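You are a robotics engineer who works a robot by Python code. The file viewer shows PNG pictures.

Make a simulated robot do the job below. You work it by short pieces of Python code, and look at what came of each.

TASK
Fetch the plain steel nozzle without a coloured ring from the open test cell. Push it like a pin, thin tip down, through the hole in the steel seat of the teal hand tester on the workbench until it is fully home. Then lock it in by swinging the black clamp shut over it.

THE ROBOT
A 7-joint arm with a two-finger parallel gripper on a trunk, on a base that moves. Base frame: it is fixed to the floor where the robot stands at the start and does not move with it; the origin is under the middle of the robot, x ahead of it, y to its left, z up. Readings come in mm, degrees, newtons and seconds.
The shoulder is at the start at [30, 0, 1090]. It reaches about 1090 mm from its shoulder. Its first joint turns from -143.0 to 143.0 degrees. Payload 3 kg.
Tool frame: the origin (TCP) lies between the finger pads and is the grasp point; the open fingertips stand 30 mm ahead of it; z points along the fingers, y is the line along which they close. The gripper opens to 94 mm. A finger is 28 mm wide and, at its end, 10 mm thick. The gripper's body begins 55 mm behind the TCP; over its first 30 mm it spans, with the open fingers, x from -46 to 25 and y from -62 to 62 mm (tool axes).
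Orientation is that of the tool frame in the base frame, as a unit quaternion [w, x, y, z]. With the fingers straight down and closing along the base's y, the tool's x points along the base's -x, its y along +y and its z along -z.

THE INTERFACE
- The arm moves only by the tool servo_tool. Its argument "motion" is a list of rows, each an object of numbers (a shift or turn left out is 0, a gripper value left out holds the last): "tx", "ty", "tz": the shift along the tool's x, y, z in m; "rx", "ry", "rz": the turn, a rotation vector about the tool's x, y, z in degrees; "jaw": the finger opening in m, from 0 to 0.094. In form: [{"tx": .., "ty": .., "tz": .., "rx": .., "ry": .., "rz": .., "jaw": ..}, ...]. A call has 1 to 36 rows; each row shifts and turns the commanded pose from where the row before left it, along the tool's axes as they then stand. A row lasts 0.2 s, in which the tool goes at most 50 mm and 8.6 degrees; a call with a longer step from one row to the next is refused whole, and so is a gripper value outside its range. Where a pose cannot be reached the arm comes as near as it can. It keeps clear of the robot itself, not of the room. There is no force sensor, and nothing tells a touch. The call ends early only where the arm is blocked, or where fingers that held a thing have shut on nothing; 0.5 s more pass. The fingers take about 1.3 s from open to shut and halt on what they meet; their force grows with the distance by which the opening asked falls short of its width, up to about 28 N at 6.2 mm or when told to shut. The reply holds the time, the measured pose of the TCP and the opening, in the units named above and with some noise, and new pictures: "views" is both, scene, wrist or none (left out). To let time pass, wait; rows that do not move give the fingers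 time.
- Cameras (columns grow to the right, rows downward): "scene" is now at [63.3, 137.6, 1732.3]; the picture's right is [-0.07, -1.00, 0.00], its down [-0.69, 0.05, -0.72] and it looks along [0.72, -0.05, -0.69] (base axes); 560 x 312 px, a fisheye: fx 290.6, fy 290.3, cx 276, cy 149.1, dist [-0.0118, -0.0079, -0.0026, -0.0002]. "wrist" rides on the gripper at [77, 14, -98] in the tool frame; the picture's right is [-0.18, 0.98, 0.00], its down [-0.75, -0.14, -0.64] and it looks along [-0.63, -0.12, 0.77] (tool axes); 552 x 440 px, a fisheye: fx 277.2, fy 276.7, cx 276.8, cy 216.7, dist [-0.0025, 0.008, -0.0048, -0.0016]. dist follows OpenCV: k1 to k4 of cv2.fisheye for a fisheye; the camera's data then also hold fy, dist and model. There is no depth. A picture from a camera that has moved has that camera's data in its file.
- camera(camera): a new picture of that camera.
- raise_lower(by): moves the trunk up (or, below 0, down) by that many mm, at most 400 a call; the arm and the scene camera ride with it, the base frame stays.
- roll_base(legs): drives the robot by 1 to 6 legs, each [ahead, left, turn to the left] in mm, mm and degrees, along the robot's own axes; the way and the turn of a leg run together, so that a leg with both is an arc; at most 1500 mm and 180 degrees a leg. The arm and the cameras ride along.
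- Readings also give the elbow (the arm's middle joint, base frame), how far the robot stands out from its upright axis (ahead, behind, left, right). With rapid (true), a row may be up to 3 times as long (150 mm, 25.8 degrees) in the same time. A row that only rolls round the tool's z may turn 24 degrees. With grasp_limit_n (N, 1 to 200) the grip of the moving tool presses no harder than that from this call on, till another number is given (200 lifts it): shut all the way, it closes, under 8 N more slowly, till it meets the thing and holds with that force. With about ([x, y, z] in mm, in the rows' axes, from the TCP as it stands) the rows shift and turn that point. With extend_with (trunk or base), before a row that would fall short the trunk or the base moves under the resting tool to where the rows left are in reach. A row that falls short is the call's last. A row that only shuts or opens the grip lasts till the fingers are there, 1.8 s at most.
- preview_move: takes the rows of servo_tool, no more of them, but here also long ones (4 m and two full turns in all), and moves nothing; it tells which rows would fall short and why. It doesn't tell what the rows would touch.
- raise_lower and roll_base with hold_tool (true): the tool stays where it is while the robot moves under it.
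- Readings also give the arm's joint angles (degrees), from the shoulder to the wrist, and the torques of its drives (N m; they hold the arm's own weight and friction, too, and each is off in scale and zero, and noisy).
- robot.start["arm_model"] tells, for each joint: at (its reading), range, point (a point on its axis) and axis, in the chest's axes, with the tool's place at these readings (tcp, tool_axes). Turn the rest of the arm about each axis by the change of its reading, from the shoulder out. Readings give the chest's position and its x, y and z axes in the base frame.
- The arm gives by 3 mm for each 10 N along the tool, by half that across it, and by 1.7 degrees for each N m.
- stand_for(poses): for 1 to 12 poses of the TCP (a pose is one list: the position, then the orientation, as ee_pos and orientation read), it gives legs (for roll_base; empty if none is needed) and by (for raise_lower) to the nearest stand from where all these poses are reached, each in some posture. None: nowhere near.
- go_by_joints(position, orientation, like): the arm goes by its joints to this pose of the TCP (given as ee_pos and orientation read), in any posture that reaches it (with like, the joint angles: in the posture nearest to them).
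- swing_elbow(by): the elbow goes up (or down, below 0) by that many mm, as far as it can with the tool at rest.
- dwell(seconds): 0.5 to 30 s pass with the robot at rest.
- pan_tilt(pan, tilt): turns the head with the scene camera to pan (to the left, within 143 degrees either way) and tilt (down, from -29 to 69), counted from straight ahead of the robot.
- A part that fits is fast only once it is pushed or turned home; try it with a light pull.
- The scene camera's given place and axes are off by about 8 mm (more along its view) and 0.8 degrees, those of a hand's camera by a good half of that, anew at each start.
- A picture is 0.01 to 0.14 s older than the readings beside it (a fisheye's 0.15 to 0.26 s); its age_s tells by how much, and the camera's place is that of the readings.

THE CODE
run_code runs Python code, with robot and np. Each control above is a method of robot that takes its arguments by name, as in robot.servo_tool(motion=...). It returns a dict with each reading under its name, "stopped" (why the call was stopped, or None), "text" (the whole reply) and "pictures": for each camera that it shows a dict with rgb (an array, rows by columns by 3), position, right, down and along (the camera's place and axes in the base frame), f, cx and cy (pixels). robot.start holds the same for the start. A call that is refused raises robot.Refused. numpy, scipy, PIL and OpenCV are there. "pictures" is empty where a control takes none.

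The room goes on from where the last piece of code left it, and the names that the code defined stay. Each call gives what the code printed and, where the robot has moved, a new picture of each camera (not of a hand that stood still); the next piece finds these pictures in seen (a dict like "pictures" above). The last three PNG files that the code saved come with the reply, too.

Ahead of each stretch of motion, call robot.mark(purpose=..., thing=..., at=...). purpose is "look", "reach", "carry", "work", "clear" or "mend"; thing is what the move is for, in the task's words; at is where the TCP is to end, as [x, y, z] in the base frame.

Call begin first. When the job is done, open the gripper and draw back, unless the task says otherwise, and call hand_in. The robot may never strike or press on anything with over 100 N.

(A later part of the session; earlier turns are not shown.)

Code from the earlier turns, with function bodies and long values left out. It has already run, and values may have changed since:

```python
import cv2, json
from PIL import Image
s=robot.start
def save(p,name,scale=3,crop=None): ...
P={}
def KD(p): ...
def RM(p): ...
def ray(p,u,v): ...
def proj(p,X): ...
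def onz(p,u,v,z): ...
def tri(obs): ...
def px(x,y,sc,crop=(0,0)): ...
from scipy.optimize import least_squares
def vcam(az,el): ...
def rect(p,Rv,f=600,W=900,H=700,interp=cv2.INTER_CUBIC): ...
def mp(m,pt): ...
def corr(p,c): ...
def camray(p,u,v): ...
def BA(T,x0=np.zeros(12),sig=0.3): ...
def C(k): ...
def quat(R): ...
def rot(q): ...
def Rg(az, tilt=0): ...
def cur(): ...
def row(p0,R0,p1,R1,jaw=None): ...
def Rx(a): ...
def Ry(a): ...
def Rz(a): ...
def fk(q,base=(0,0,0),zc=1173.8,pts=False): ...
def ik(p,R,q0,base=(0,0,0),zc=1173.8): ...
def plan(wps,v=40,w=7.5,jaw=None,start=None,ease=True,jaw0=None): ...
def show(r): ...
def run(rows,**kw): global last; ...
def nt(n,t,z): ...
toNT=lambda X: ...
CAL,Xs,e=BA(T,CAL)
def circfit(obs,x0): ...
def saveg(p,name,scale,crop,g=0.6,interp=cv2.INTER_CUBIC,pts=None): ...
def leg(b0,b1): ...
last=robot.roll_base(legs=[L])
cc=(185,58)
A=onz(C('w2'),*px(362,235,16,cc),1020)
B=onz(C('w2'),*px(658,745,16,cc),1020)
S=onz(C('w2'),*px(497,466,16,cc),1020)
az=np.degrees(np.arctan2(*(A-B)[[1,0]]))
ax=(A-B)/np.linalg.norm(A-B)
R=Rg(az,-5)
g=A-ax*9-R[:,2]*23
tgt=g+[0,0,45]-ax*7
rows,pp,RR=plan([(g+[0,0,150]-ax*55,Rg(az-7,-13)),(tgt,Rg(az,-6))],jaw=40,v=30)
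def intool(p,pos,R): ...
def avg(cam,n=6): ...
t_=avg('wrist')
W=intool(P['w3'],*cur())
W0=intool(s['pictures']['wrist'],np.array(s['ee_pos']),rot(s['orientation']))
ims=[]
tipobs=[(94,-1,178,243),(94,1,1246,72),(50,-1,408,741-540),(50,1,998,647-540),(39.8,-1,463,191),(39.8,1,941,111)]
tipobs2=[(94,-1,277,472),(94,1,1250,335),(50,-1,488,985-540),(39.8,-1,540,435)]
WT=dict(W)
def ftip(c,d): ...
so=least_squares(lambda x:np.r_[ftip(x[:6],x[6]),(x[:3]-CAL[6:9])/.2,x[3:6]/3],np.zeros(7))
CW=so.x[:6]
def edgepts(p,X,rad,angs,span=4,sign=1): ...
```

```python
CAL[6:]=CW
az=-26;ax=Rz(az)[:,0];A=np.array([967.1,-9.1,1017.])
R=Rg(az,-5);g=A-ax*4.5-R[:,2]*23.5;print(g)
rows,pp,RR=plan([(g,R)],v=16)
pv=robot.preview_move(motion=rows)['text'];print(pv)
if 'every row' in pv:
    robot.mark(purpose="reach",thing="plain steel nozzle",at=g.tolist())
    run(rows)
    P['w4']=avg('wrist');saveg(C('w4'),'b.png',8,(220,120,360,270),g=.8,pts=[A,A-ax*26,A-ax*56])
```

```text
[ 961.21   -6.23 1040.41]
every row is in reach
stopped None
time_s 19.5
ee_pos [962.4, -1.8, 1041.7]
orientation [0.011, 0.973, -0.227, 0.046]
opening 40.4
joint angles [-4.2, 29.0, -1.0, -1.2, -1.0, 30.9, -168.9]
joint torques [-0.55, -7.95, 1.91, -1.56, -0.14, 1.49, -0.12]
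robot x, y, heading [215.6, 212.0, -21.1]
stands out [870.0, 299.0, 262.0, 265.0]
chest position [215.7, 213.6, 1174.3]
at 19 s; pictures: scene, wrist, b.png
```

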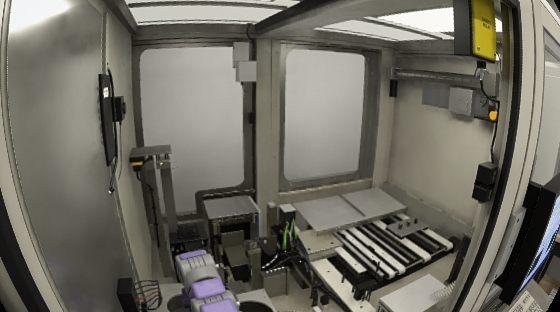

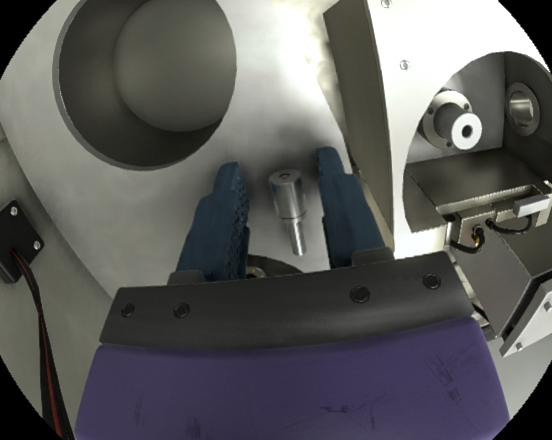

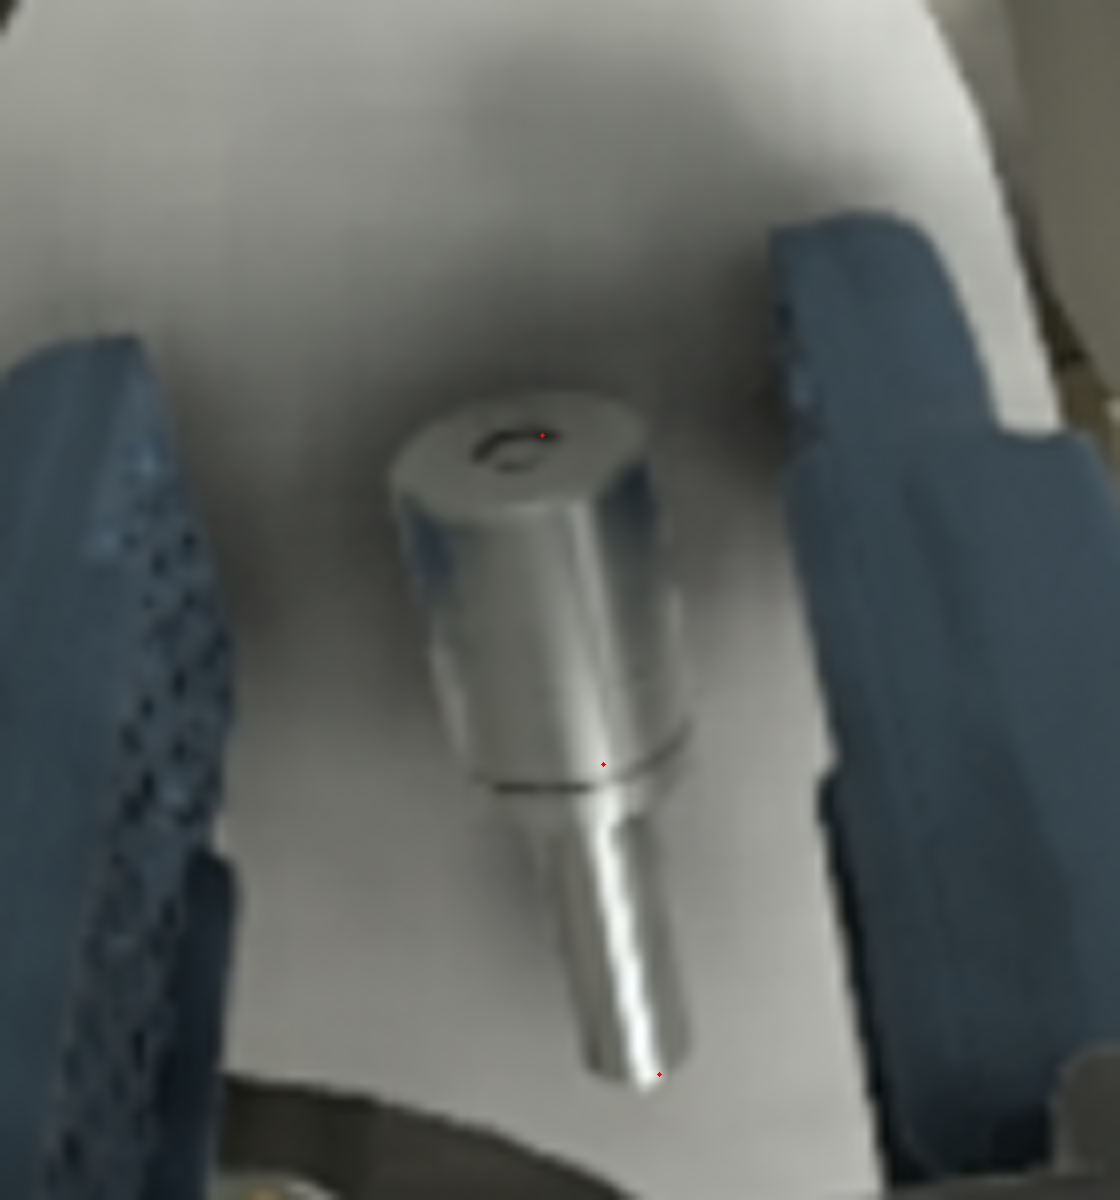

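```python
def WTool(k):
    q=corr(WT,CW);q['f32']=P[k]['f32'];q['rgb']=P[k]['rgb'];return q
c4_=(220,120);Wk=WTool('w4')
for z in (20,22,24,26):
    a=onz(Wk,*px(518,450,8,c4_),z);b=onz(Wk,*px(637,1050,8,c4_),z)
    print(z,a,b,np.linalg.norm(onz(Wk,*px(390,478,8,c4_),z)-onz(Wk,*px(649,430,8,c4_),z)),np.linalg.norm(onz(Wk,*px(581,1055,8,c4_),z)-onz(Wk,*px(692,1038,8,c4_),z)))
w2,w3,w4=C('w2'),C('w3'),C('w4');x=np.array([1063.3,21.9,1007.1,58.16])
for ws in ([w2,w3,w4],[w2,w4],[w3,w4]):
    xx,e=circfit(sum([edgepts(w,x[:3],x[3],range(0,360,6),span=6) for w in ws],[]),x);print(xx,e.std())
print(tri([(w2,*px(362,235,16,cc)),(w3,*px(445,152,14,(245,118))),(w4,*px(518,450,8,c4_))]))
print(last['text'])
```

```text
20 [ 6.38  2.99 20.  ] [-48.92   3.11  20.  ] 16.501682027206535 8.784996033126042
22 [ 5.17  2.81 22.  ] [-51.07   2.94  22.  ] 16.78126114312543 8.933835492051685
24 [ 3.96  2.64 24.  ] [-53.22   2.77  24.  ] 17.060840259044323 9.082674950977323
26 [ 2.75  2.47 26.  ] [-55.37   2.59  26.  ] 17.340419374963215 9.23151440990296
[1061.95   21.81 1008.9    57.26] 1.9372137978402801
[1061.73   22.31 1008.7    57.21] 2.0954899480565596
[1061.45   21.12 1010.38   56.69] 2.475191165612574
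(array([ 967.68,   -8.57, 1018.72]), [array([ 0.1, -0.1]), array([-1.5,  0.7]), array([ 1.5, -0.7])])
time_s: 19.5
ee_pos: [962.4, -1.8, 1041.7]
orientation: [0.011, 0.973, -0.227, 0.046]
opening: 40.4
joint angles: [-4.2, 29.0, -1.0, -1.2, -1.0, 30.9, -168.9]
joint torques: [-0.55, -7.95, 1.91, -1.56, -0.14, 1.49, -0.12]
elbow: [720.3, 67.8, 1301.8]
joints allow a turn about the tool's z of: [340.0, 0.0]
trunk travel left (down, up): [-182.0, 208.0]
robot x, y, heading: [215.6, 212.0, -21.1]
stands out: [870.0, 299.0, 262.0, 265.0]
chest position: [215.7, 213.6, 1174.3]
chest axes: [[0.9325, -0.3612, -0.0031], [0.3612, 0.9325, -0.001], [0.0032, -0.0002, 1.0]]
head pan, tilt: [-22.1, 14.0]
at 19 s; pictures: none, as the robot has not moved
```

```python
robot.mark(purpose="reach",thing="plain steel nozzle",at=[961.3,-4.1,1041.7])
run([dict(ty=0.0024,jaw=0.026),dict(jaw=0.0)])
P['w5']=avg('wrist');saveg(WTool('w5'),'b.png',8,(220,120,360,270),g=.7,pts=[[4,0,23.5],[-22,0,21],[-52,0,18.5]])
```

```text
stopped None
time_s 20.3
ee_pos [960.7, -5.2, 1041.5]
orientation [0.01, 0.974, -0.222, 0.044]
opening 15.4
joint angles [-3.9, 28.9, -1.0, -1.1, -0.7, 30.8, -169.7]
joint torques [0.36, -10.53, 4.1, -2.63, -0.64, 0.08, -0.15]
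robot x, y, heading [215.5, 212.0, -21.1]
stands out [870.0, 300.0, 262.0, 265.0]
chest position [216.1, 214.1, 1174.5]
at 20 s; pictures: scene, wrist, b.png
```

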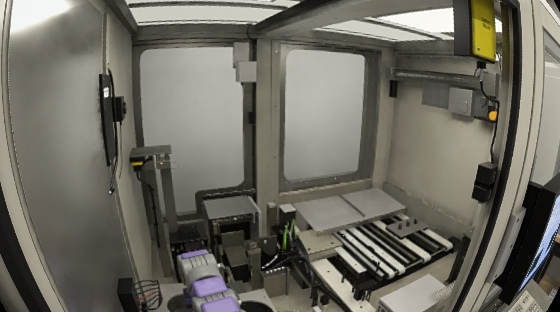

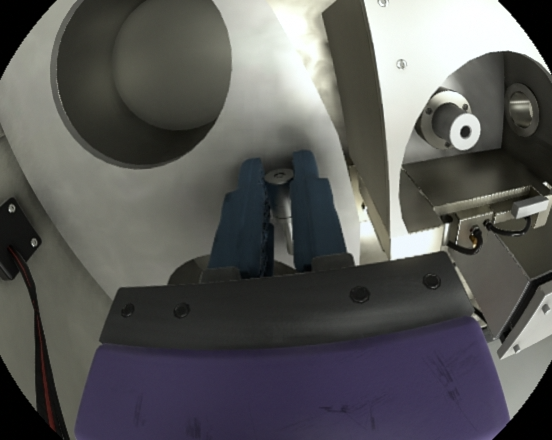

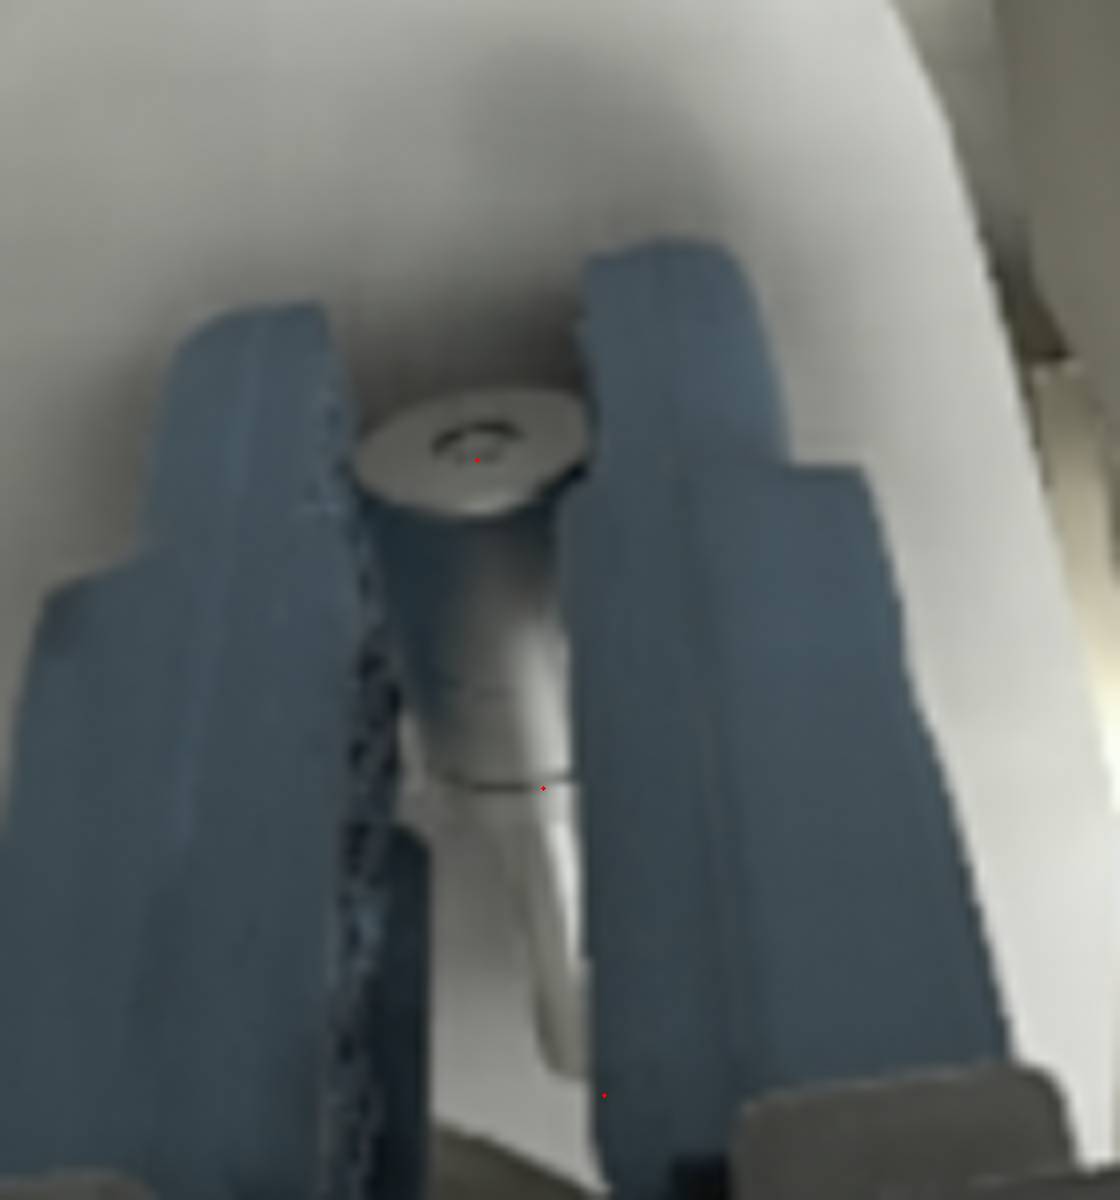

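```python
p=C('s2')
for n,(x,y) in dict(legR=(827,551),legL=(326,697),corner=(908,428),wall=(1500,935)).items(): print(n,toNT(onz(p,*px(x,y,3),0)))
for n,(x,y) in dict(fr=(865,305),fl=(195,458),br=(775,243),t1=(703,315),t2=(793,298),t3=(667,277)).items(): print(n,toNT(onz(p,*px(x,y,3),900)))
print('fl',toNT(tri([(p,*px(195,458,3)),(C('s3'),*px(1568,289,3)),(C('s1'),*px(1194,382,3))])[0]))
base=last['robot x, y, heading']
qc=[14,-1,0,26,-22,10,-155];pc,Rc,L=fk(qc,base,pts=True);print(toNT(pc),Rc,L[:,2].max())
rows,pp,RR=plan([(nt(885,345,1110),Rg(-26,-9)),(nt(790,285,1235),Rg(-36,-25)),(pc,Rc)],v=40)
q=np.array(last['joint angles'])
for a,B in zip(pp,RR):
    q,e=ik(a,B,q,base);print(toNT(a),q.round(0),round(e,1))
print(robot.preview_move(motion=rows)['text'])
```

```text
legR [-1224.85 -1956.62     0.  ]
legL [  442.29 -1967.12     0.  ]
corner [-1907.99 -2524.21     0.  ]
wall [-1904.32   328.57     0.  ]
fr [-1264.62 -1829.64   900.  ]
fl [  484.99 -1852.49   900.  ]
br [-1287.37 -2444.74   900.  ]
t1 [ -854.07 -1967.45   900.  ]
t2 [-1116.19 -1964.76   900.  ]
t3 [ -867.6  -2303.24   900.  ]
fl [  525.58 -1981.51   840.03]
[ 656.06  104.09 1437.62] [[ 0.45 -0.73  0.52]
 [-0.43 -0.68 -0.59]
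 [ 0.78  0.04 -0.62]] 1640.2746836709582
[ 895.76  347.26 1041.5 ] [  -5.   29.   -0.   -0.   -1.   30. -170.] 0.0
[ 894.31  347.79 1060.88] [  -6.   27.   -0.    1.   -1.   30. -170.] 0.0
[ 887.6   346.   1099.13] [  -6.   25.   -0.    3.   -2.   28. -170.] 0.0
[ 874.86  339.94 1135.13] [  -6.   21.   -0.    7.   -3.   25. -167.] 0.0
[ 853.58  327.52 1165.13] [  -5.   18.   -0.   11.   -5.   22. -164.] 0.0
[ 829.36  312.27 1191.46] [  -5.   15.   -0.   15.   -6.   19. -161.] 0.0
[ 805.04  295.91 1217.02] [  -4.   12.   -0.   17.   -9.   17. -158.] 0.0
[ 782.93  279.46 1244.45] [  -3.   10.   -0.   20.  -11.   16. -155.] 0.0
[ 762.62  261.44 1272.3 ] [  -2.    8.   -0.   21.  -14.   15. -153.] 0.0
[ 743.47  241.38 1299.57] [  -1.    6.   -0.   23.  -17.   14. -151.] 0.0
[ 725.42  219.53 1326.21] [   0.    4.   -0.   24.  -20.   13. -149.] 0.0
[ 708.42  196.09 1352.18] [   2.    3.   -0.   25.  -22.   12. -149.] 0.0
[ 692.39  171.25 1377.45] [   5.    2.   -0.   25.  -24.   12. -149.] 0.0
[ 677.26  145.18 1402.04] [   8.    0.    0.   26.  -24.   11. -150.] 0.0
[ 662.94  118.03 1425.93] [  12.   -1.    0.   26.  -24.   10. -153.] 0.0
[ 656.06  104.09 1437.62] [  14.   -1.    0.   26.  -22.   10. -155.] 0.0
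every row is in reach
at 20 s; pictures: scene, wrist
```

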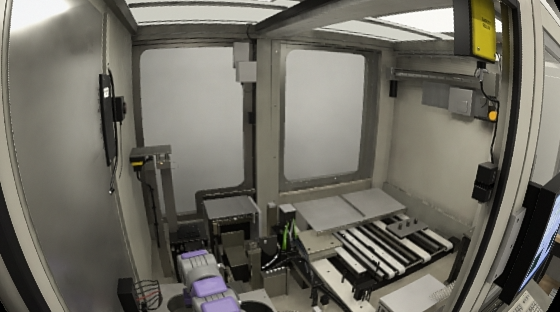

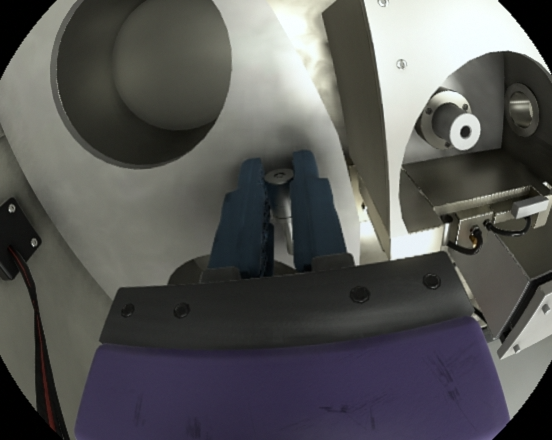

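```python
qc=[15,1,0,29,-22,7,-157];pc,Rc,L=fk(qc,base,pts=True);print(toNT(pc),Rc,L[:,2].max())
rows,pp,RR=plan([(nt(885,345,1110),Rg(-26,-9)),(nt(790,275,1230),Rg(-34,-25)),(pc,Rc)],v=38)
pv=robot.preview_move(motion=rows)['text'];print(pv)
if 'every row' in pv and pc[2]>1260:
    robot.mark(purpose="carry",thing="plain steel nozzle",at=pc.tolist())
    run(rows)
    P['w6']=avg('wrist');saveg(WTool('w6'),'b.png',8,(220,120,360,270),g=.7,pts=[[4,0,23.5],[-22,0,21],[-52,0,18.5]])
```

```text
[ 653.8   109.85 1313.38] [[ 0.58 -0.68  0.45]
 [-0.47 -0.73 -0.49]
 [ 0.66  0.07 -0.74]] 1606.102969313254
every row is in reach
stopped None
time_s 24.3
ee_pos [645.4, -137.1, 1311.0]
orientation [0.16, 0.874, -0.331, 0.318]
opening 15.4
joint angles [14.4, 1.0, 0.7, 29.0, -25.1, 7.1, -154.4]
joint torques [-1.24, -9.86, -0.15, -11.04, -0.08, -0.5, -0.1]
robot x, y, heading [215.5, 212.0, -21.1]
stands out [565.0, 300.0, 262.0, 266.0]
chest position [214.9, 212.9, 1173.8]
at 24 s; pictures: scene, wrist, b.png
```

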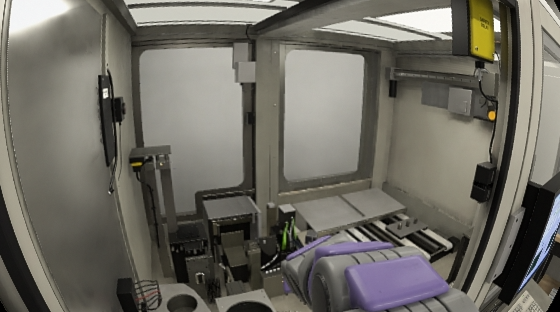

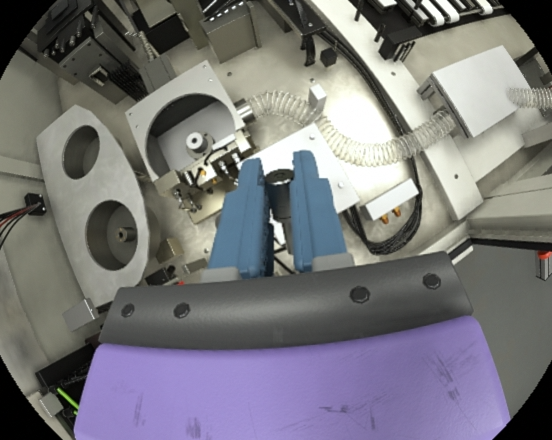

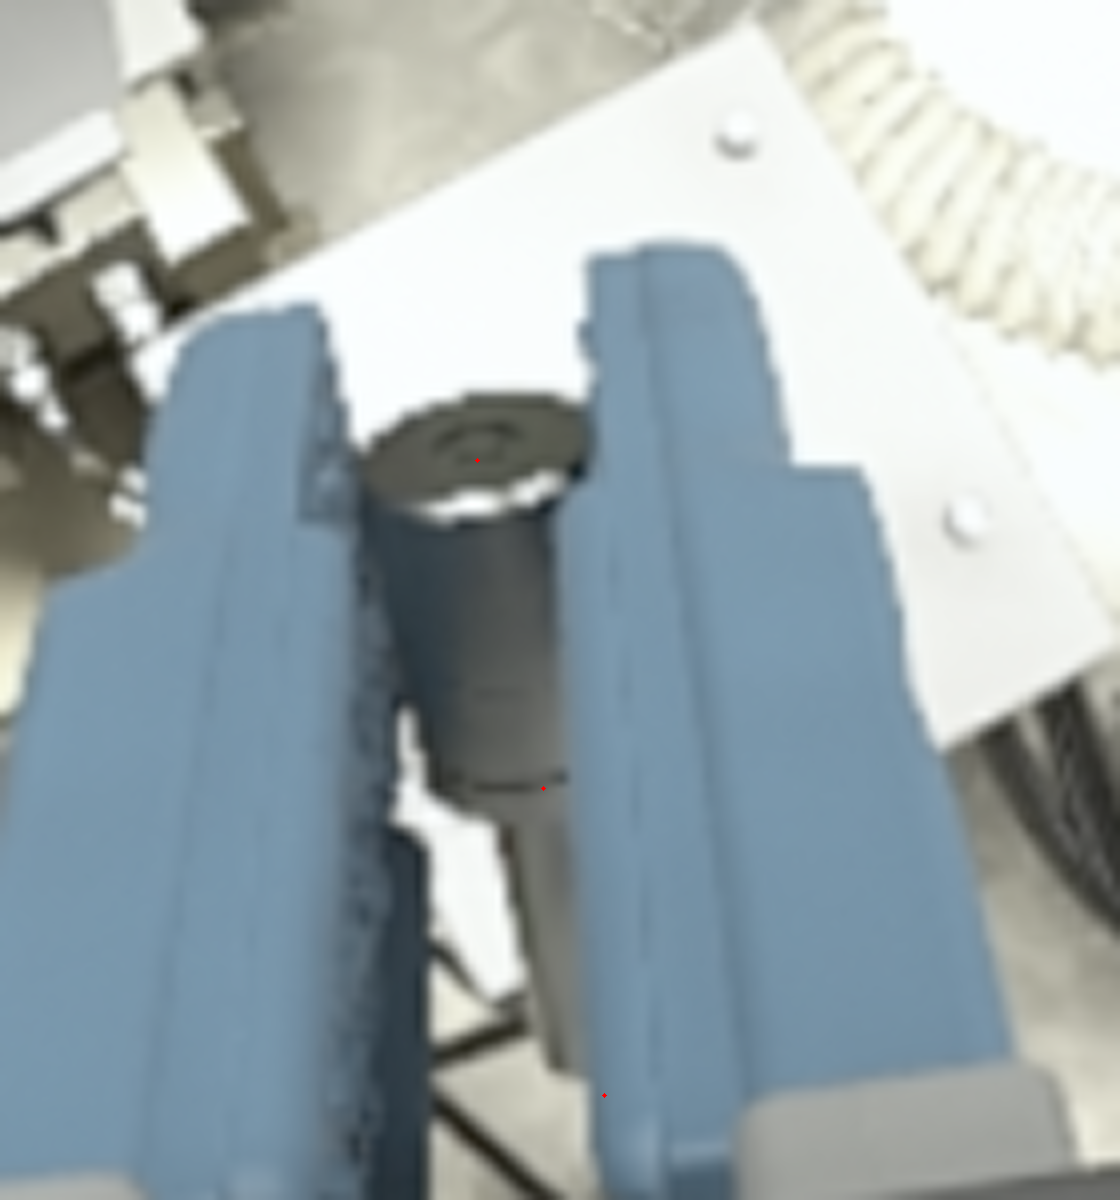

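```python
robot.mark(purpose="look",thing="floor on the way to the workbench",at=last['ee_pos'])
last=robot.pan_tilt(pan=-135,tilt=54);P['s7']=avg('scene',3)
saveg(C('s7'),'a.png',3,(0,0,560,312),g=.8,pts=[nt(n,t,0) for n,t in [(-300,276),(-600,276),(-600,550),(-500,-200),(-700,-700),(-900,-1300)]])
```

```text
at 27 s; pictures: scene, wrist, a.png
```

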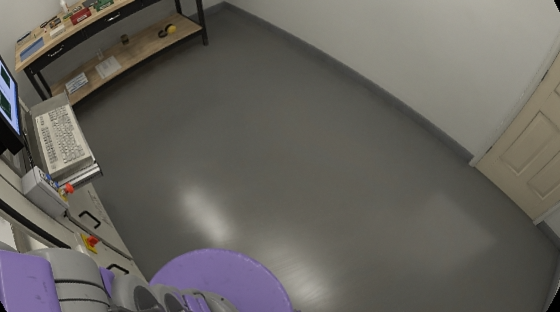

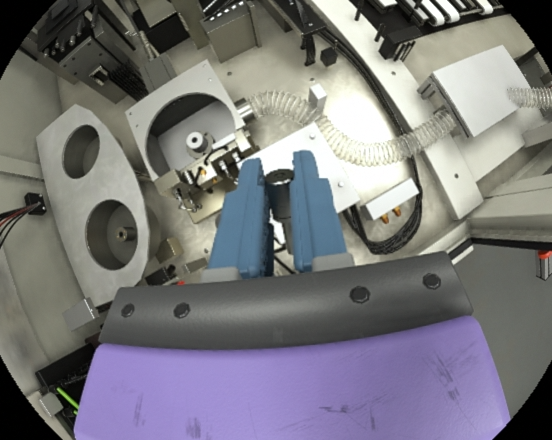

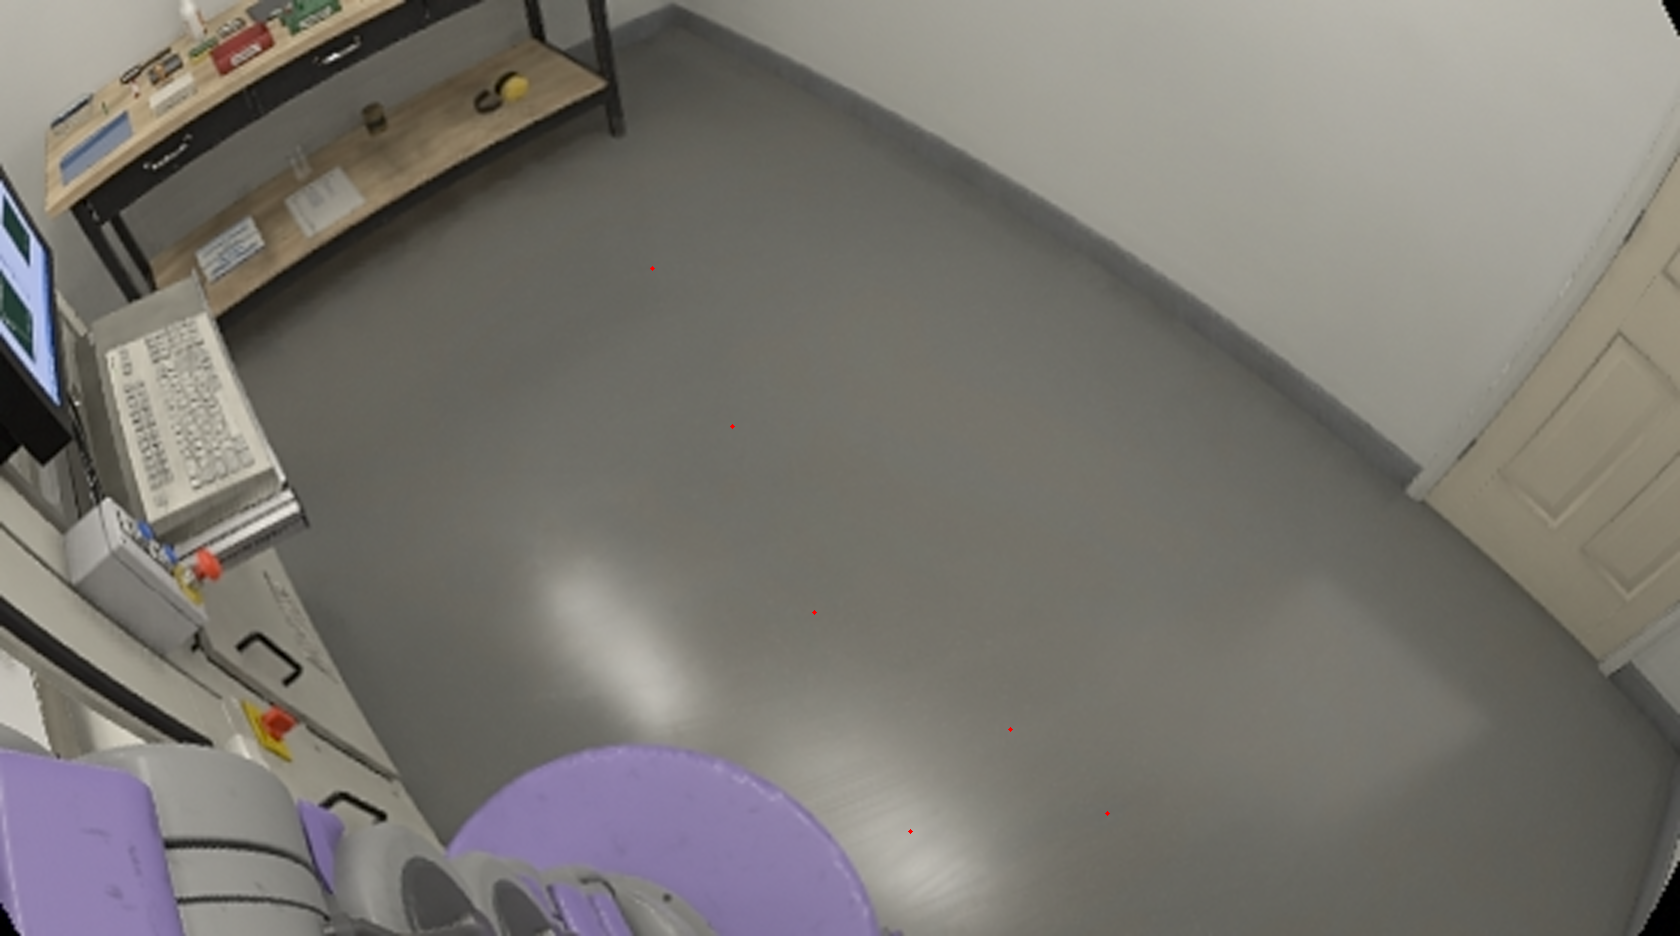

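```python
print('fl',toNT(tri([(C('s2'),*px(195,458,3)),(C('s3'),*px(1568,289,3)),(C('s1'),*px(1194,382,3)),(C('s7'),*px(46,209,3))])[0]))
for zc in (1000,1080,1174):
  for d in (620,700,780):
    for yaw in (0,10):
        q,e=ik(np.array([d-24,-120,1020.]),Rg(yaw,-95),np.array([15,15,0,25,-25,-20,-160.]),(0,0,0),zc);print(zc,d,yaw,q.round(0),round(e,1),fk(q,(0,0,0),zc,True)[2][:,2].max().round())
```

```text
fl [  492.1  -1867.18   891.68]
1000 620 0 [  24.   13.   -6.   37.  -16.  -35. -172.] 18.0 1307.0
1000 620 10 [  31.   13.   -8.   37.  -30.  -35. -172.] 0.0 1306.0
1000 700 0 [  19.   14.   -5.   33.  -12.  -31. -172.] 0.0 1294.0
1000 700 10 [  26.   15.   -3.   32.  -31.  -30. -172.] 0.0 1289.0
1000 780 0 [  17.   17.   -4.   28.  -11.  -26. -172.] 0.0 1267.0
1000 780 10 [  21.   17.   -0.   27.  -31.  -26. -169.] 0.0 1260.0
1080 620 0 [  22.   17.   -9.   37.   -8.  -39. -172.] 5.9 1328.0
1080 620 10 [  31.   17.  -12.   36.  -21.  -39. -172.] 0.0 1325.0
1080 700 0 [  20.   18.   -8.   32.   -7.  -34. -172.] 0.0 1318.0
1080 700 10 [  28.   19.   -8.   31.  -23.  -33. -172.] 0.0 1314.0
1080 780 0 [  20.   20.   -7.   27.   -6.  -29. -172.] 0.0 1295.0
1080 780 10 [  22.   21.   -2.   26.  -29.  -28. -172.] 0.0 1289.0
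1174 620 0 [  24.   22.  -11.   34.   -4.  -39. -172.] 23.5 1370.0
1174 620 10 [  36.   22.  -18.   33.  -15.  -39. -172.] 15.9 1362.0
1174 700 0 [  24.   24.  -12.   30.   -0.  -36. -172.] 0.0 1349.0
1174 700 10 [  35.   24.  -16.   28.  -13.  -35. -172.] 0.0 1345.0
1174 780 0 [  33.   25.  -19.   24.    6.  -29. -172.] 0.0 1325.0
1174 780 10 [  33.   26.  -13.   23.  -17.  -29. -172.] 0.0 1322.0
at 27 s; pictures: none, as the robot has not moved
```

```python
def bp(n,t,h): b=nt(n,t,0);b[2]=h;return b
way=[np.array(last['robot x, y, heading']),bp(-330,180,-21.5),bp(-680,-420,-85),bp(-820,-1250,-111.5)]
legs=[leg(a,b) for a,b in zip(way,way[1:])];print(legs)
b=way[0].copy();ok=True
for Lg in legs:
    for i in range(20):
        b[2]+=Lg[2]/40;b+=Rz(b[2])@[Lg[0]/20,Lg[1]/20,0];b[2]+=Lg[2]/40
        hs=[toNT(np.r_[b[:2],0]+Rz(b[2])@[575,y,0]) for y in(-60,-270)]
        if i%4==3:print(toNT(np.r_[b[:2],0]),hs)
        for h in hs:
            if h[1]<-150 and h[0]>270 or h[1]<-250 and h[0]>140: ok=False
print(ok)
if ok:
    hp=np.r_[way[-1][:2],0]+Rz(-111.5)@[527,-171,1311]
    robot.mark(purpose="look",thing="teal hand tester",at=last['ee_pos'])
    robot.pan_tilt(pan=-10,tilt=44)
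    robot.mark(purpose="carry",thing="plain steel nozzle",at=hp.tolist())
    last=robot.roll_base(legs=legs);show(last)
    P['s8']=avg('scene');P['w7']=avg('wrist');save(P['s8'],'a.png');save(P['w7'],'b.png',2.5)
```

```text
[[-453.1407911867083, -94.64855428017596, -0.3999999999999986], [19.065978576577677, -731.2398455764562, -63.5], [782.7751541345992, -329.4379358691283, -26.5]]
[ 32.3  256.73   0.  ] [array([607.63, 199.94,   0.  ]), array([608.8 , -10.05,   0.  ])]
[-58.24 237.36   0.  ] [array([517.01, 179.77,   0.  ]), array([517.89, -30.23,   0.  ])]
[-148.8   218.11    0.  ] [array([426.37, 159.72,   0.  ]), array([426.95, -50.28,   0.  ])]
[-239.39  198.99    0.  ] [array([335.7, 139.8,   0. ]), array([335.99, -70.2 ,   0.  ])]
[-330.  180.    0.] [array([245., 120.,   0.]), array([245., -90.,   0.])]
[-342.36   34.51    0.  ] [array([ 205.38, -150.44,    0.  ]), array([ 159.21, -355.3 ,    0.  ])]
[-386.41 -104.71    0.  ] [array([ 107.27, -405.55,    0.  ]), array([  17.2 , -595.25,    0.  ])]
[-459.98 -230.83    0.  ] [array([ -44.52, -632.85,    0.  ]), array([-174.09, -798.1 ,    0.  ])]
[-559.48 -337.7     0.  ] [array([-242.56, -821.22,    0.  ]), array([-405.3 , -953.94,    0.  ])]
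[-680.04 -420.08    0.  ] [array([-477.18, -961.44,    0.  ]), array([ -665.11, -1055.14,     0.  ])]
[-677.01 -589.85    0.  ] [array([ -525.01, -1147.63,     0.  ]), array([ -720.8 , -1223.57,     0.  ])]
[-689.66 -759.17    0.  ] [array([ -589.84, -1328.61,     0.  ]), array([ -791.8 , -1386.14,     0.  ])]
[-717.9  -926.61    0.  ] [array([ -671.11, -1502.83,     0.  ]), array([ -877.52, -1541.46,     0.  ])]
[ -761.49 -1090.71     0.  ] [array([ -768.12, -1668.8 ,     0.  ]), array([ -977.22, -1688.2 ,     0.  ])]
[ -820.05 -1250.1      0.  ] [array([ -880.05, -1825.1 ,     0.  ]), array([-1090.05, -1825.1 ,     0.  ])]
False
at 27 s; pictures: none, as the robot has not moved
```

```python
way=[np.array(last['robot x, y, heading']),bp(-430,180,-21.5),bp(-720,-420,-85),bp(-820,-1250,-111.5)]
legs=[leg(a,b) for a,b in zip(way,way[1:])];print(legs)
hp=np.r_[way[-1][:2],0]+Rz(-111.5)@[527,-171,1311]
robot.mark(purpose="look",thing="teal hand tester",at=last['ee_pos'])
robot.pan_tilt(pan=-10,tilt=44)
robot.mark(purpose="carry",thing="plain steel nozzle",at=hp.tolist())
last=robot.roll_base(legs=legs);show(last)
P['s8']=avg('scene');P['w7']=avg('wrist');save(P['s8'],'a.png');save(P['w7'],'b.png',2.5)
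```

```text
[[-553.1403850298186, -94.2994884297771, -0.3999999999999986], [72.79499182143628, -697.9913233259642, -63.5], [792.0253991701691, -290.1535497602563, -26.5]]
stopped None
time_s 39.9
ee_pos [-1573.7, -1289.8, 1311.5]
orientation [-0.341, -0.377, 0.854, -0.106]
opening 15.4
joint angles [14.3, 1.1, 0.2, 29.0, -24.9, 7.2, -153.8]
joint torques [-0.82, -10.06, -0.43, -9.73, -0.17, -0.66, -0.11]
robot x, y, heading [-1219.9, -861.9, -111.7]
stands out [565.0, 292.0, 260.0, 269.0]
chest position [-1221.3, -860.7, 1174.6]
at 40 s; pictures: scene, wrist, a.png, b.png
```

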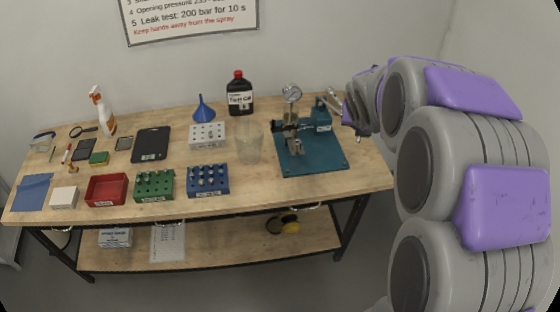

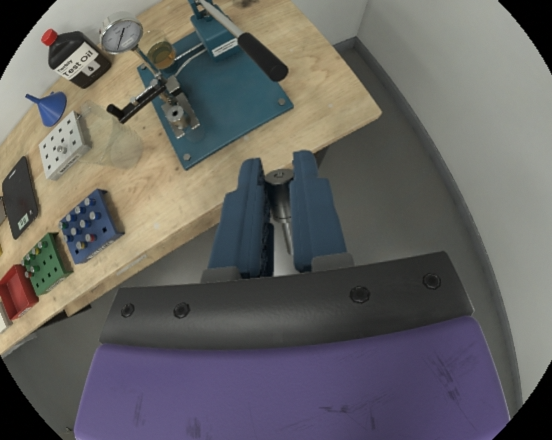

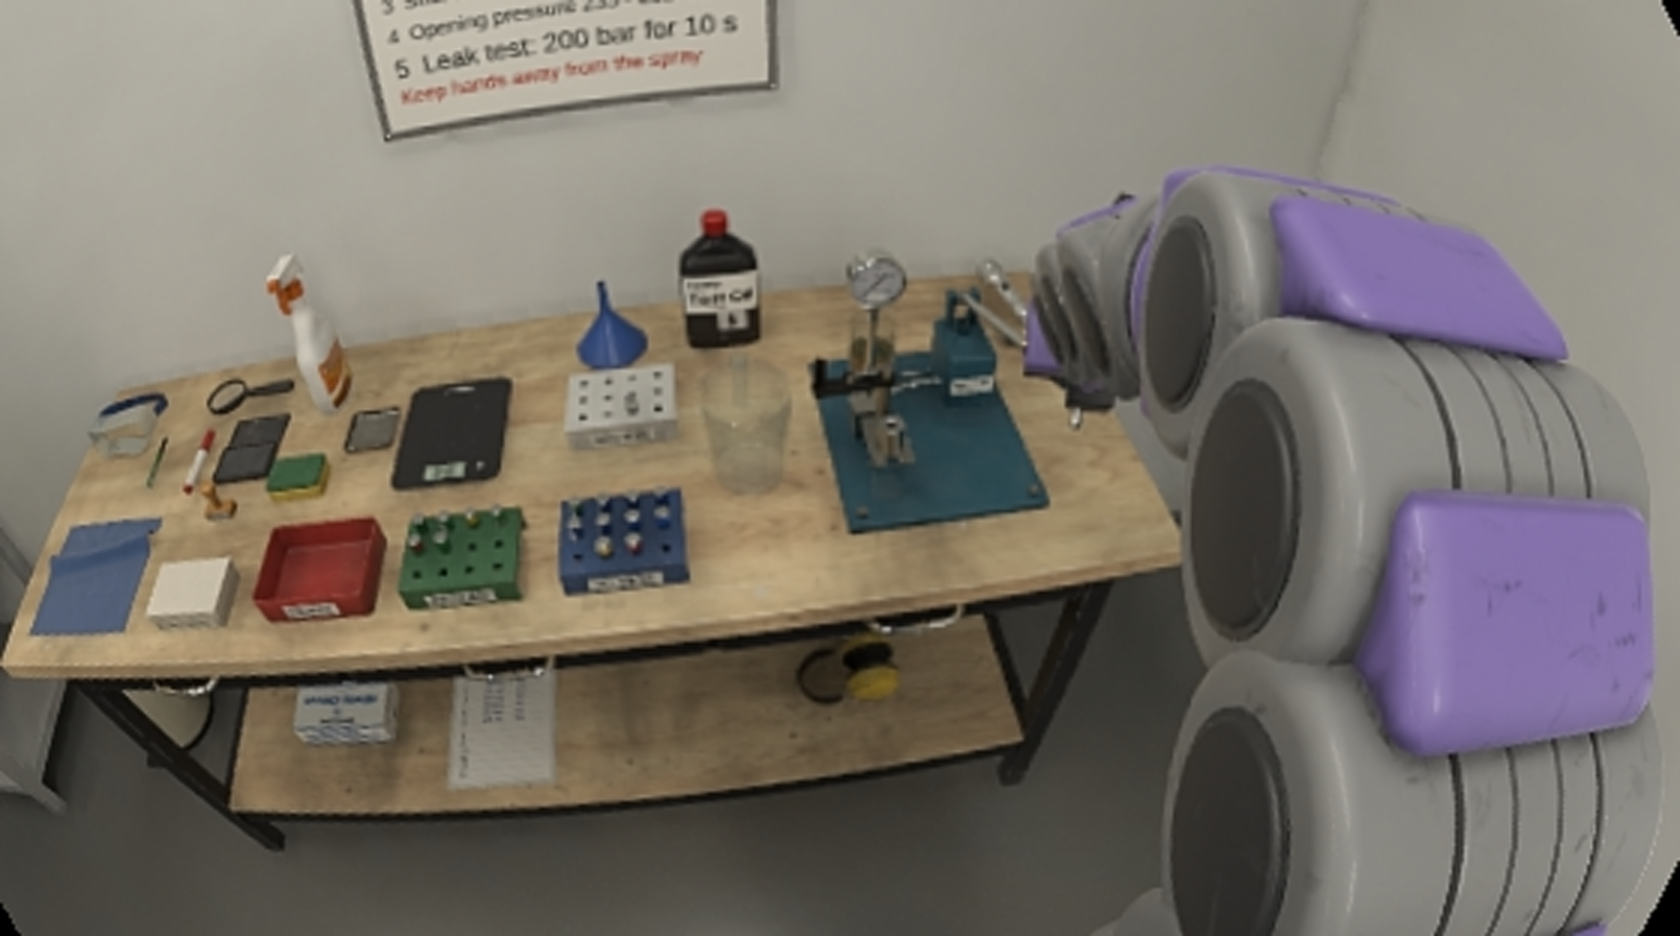

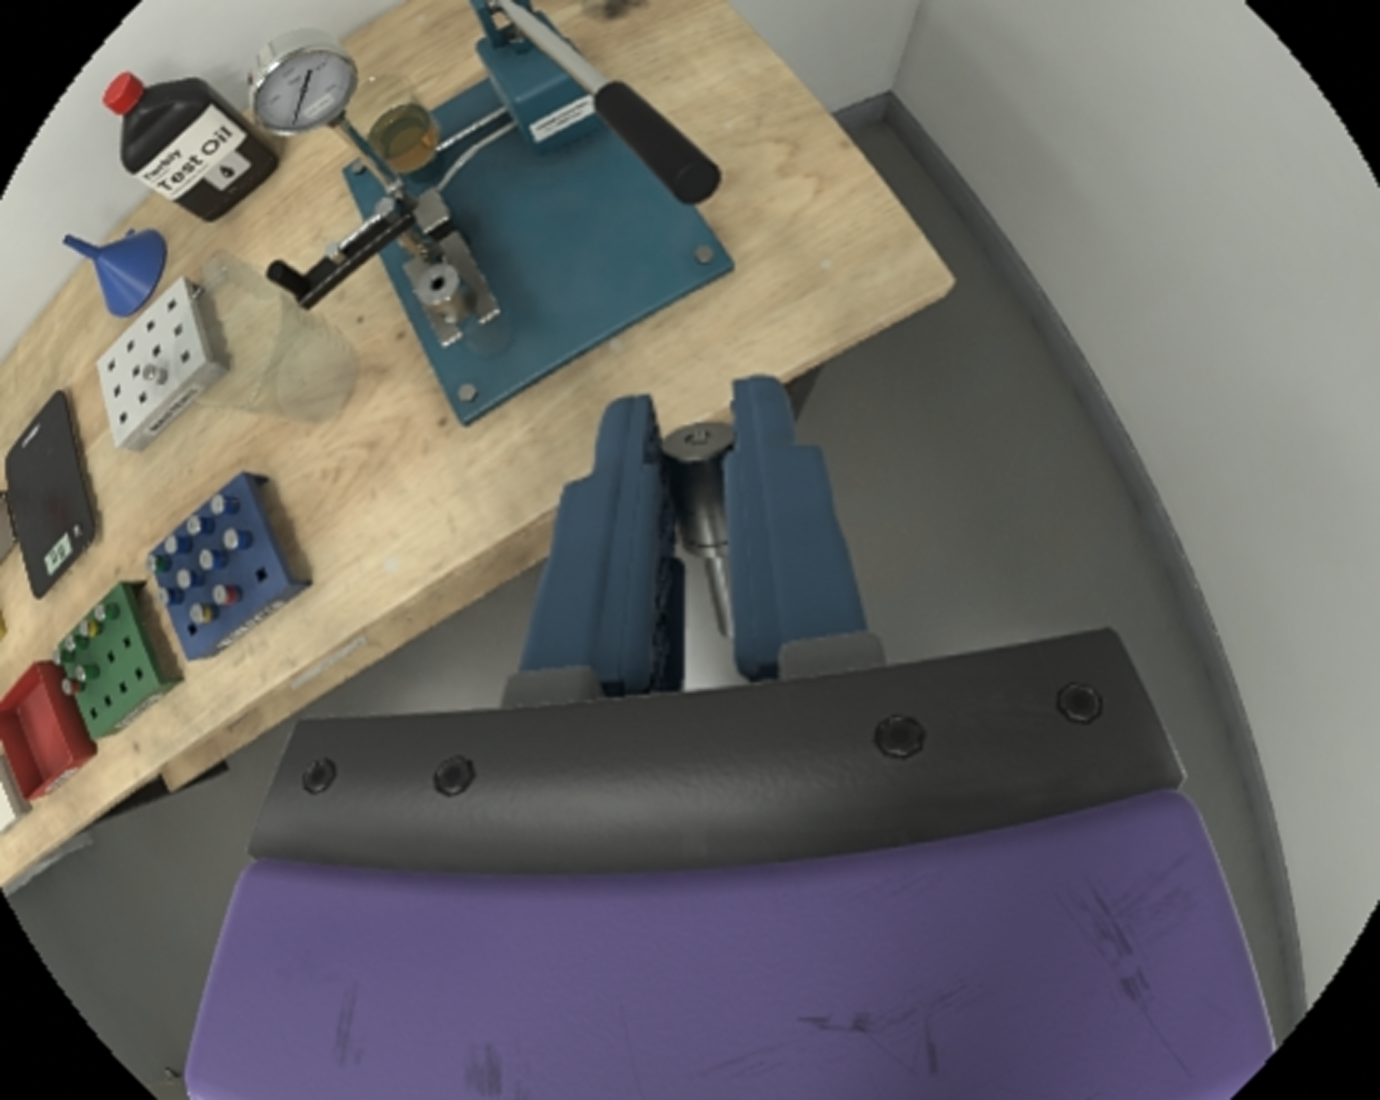

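```python
c8=(255,75,360,185);c7=(95,55,225,175)
saveg(P['s8'],'a.png',12,c8,g=.75);saveg(P['w7'],'b.png',11,c7,g=.75)
```

```text
at 40 s; pictures: a.png, b.png
```

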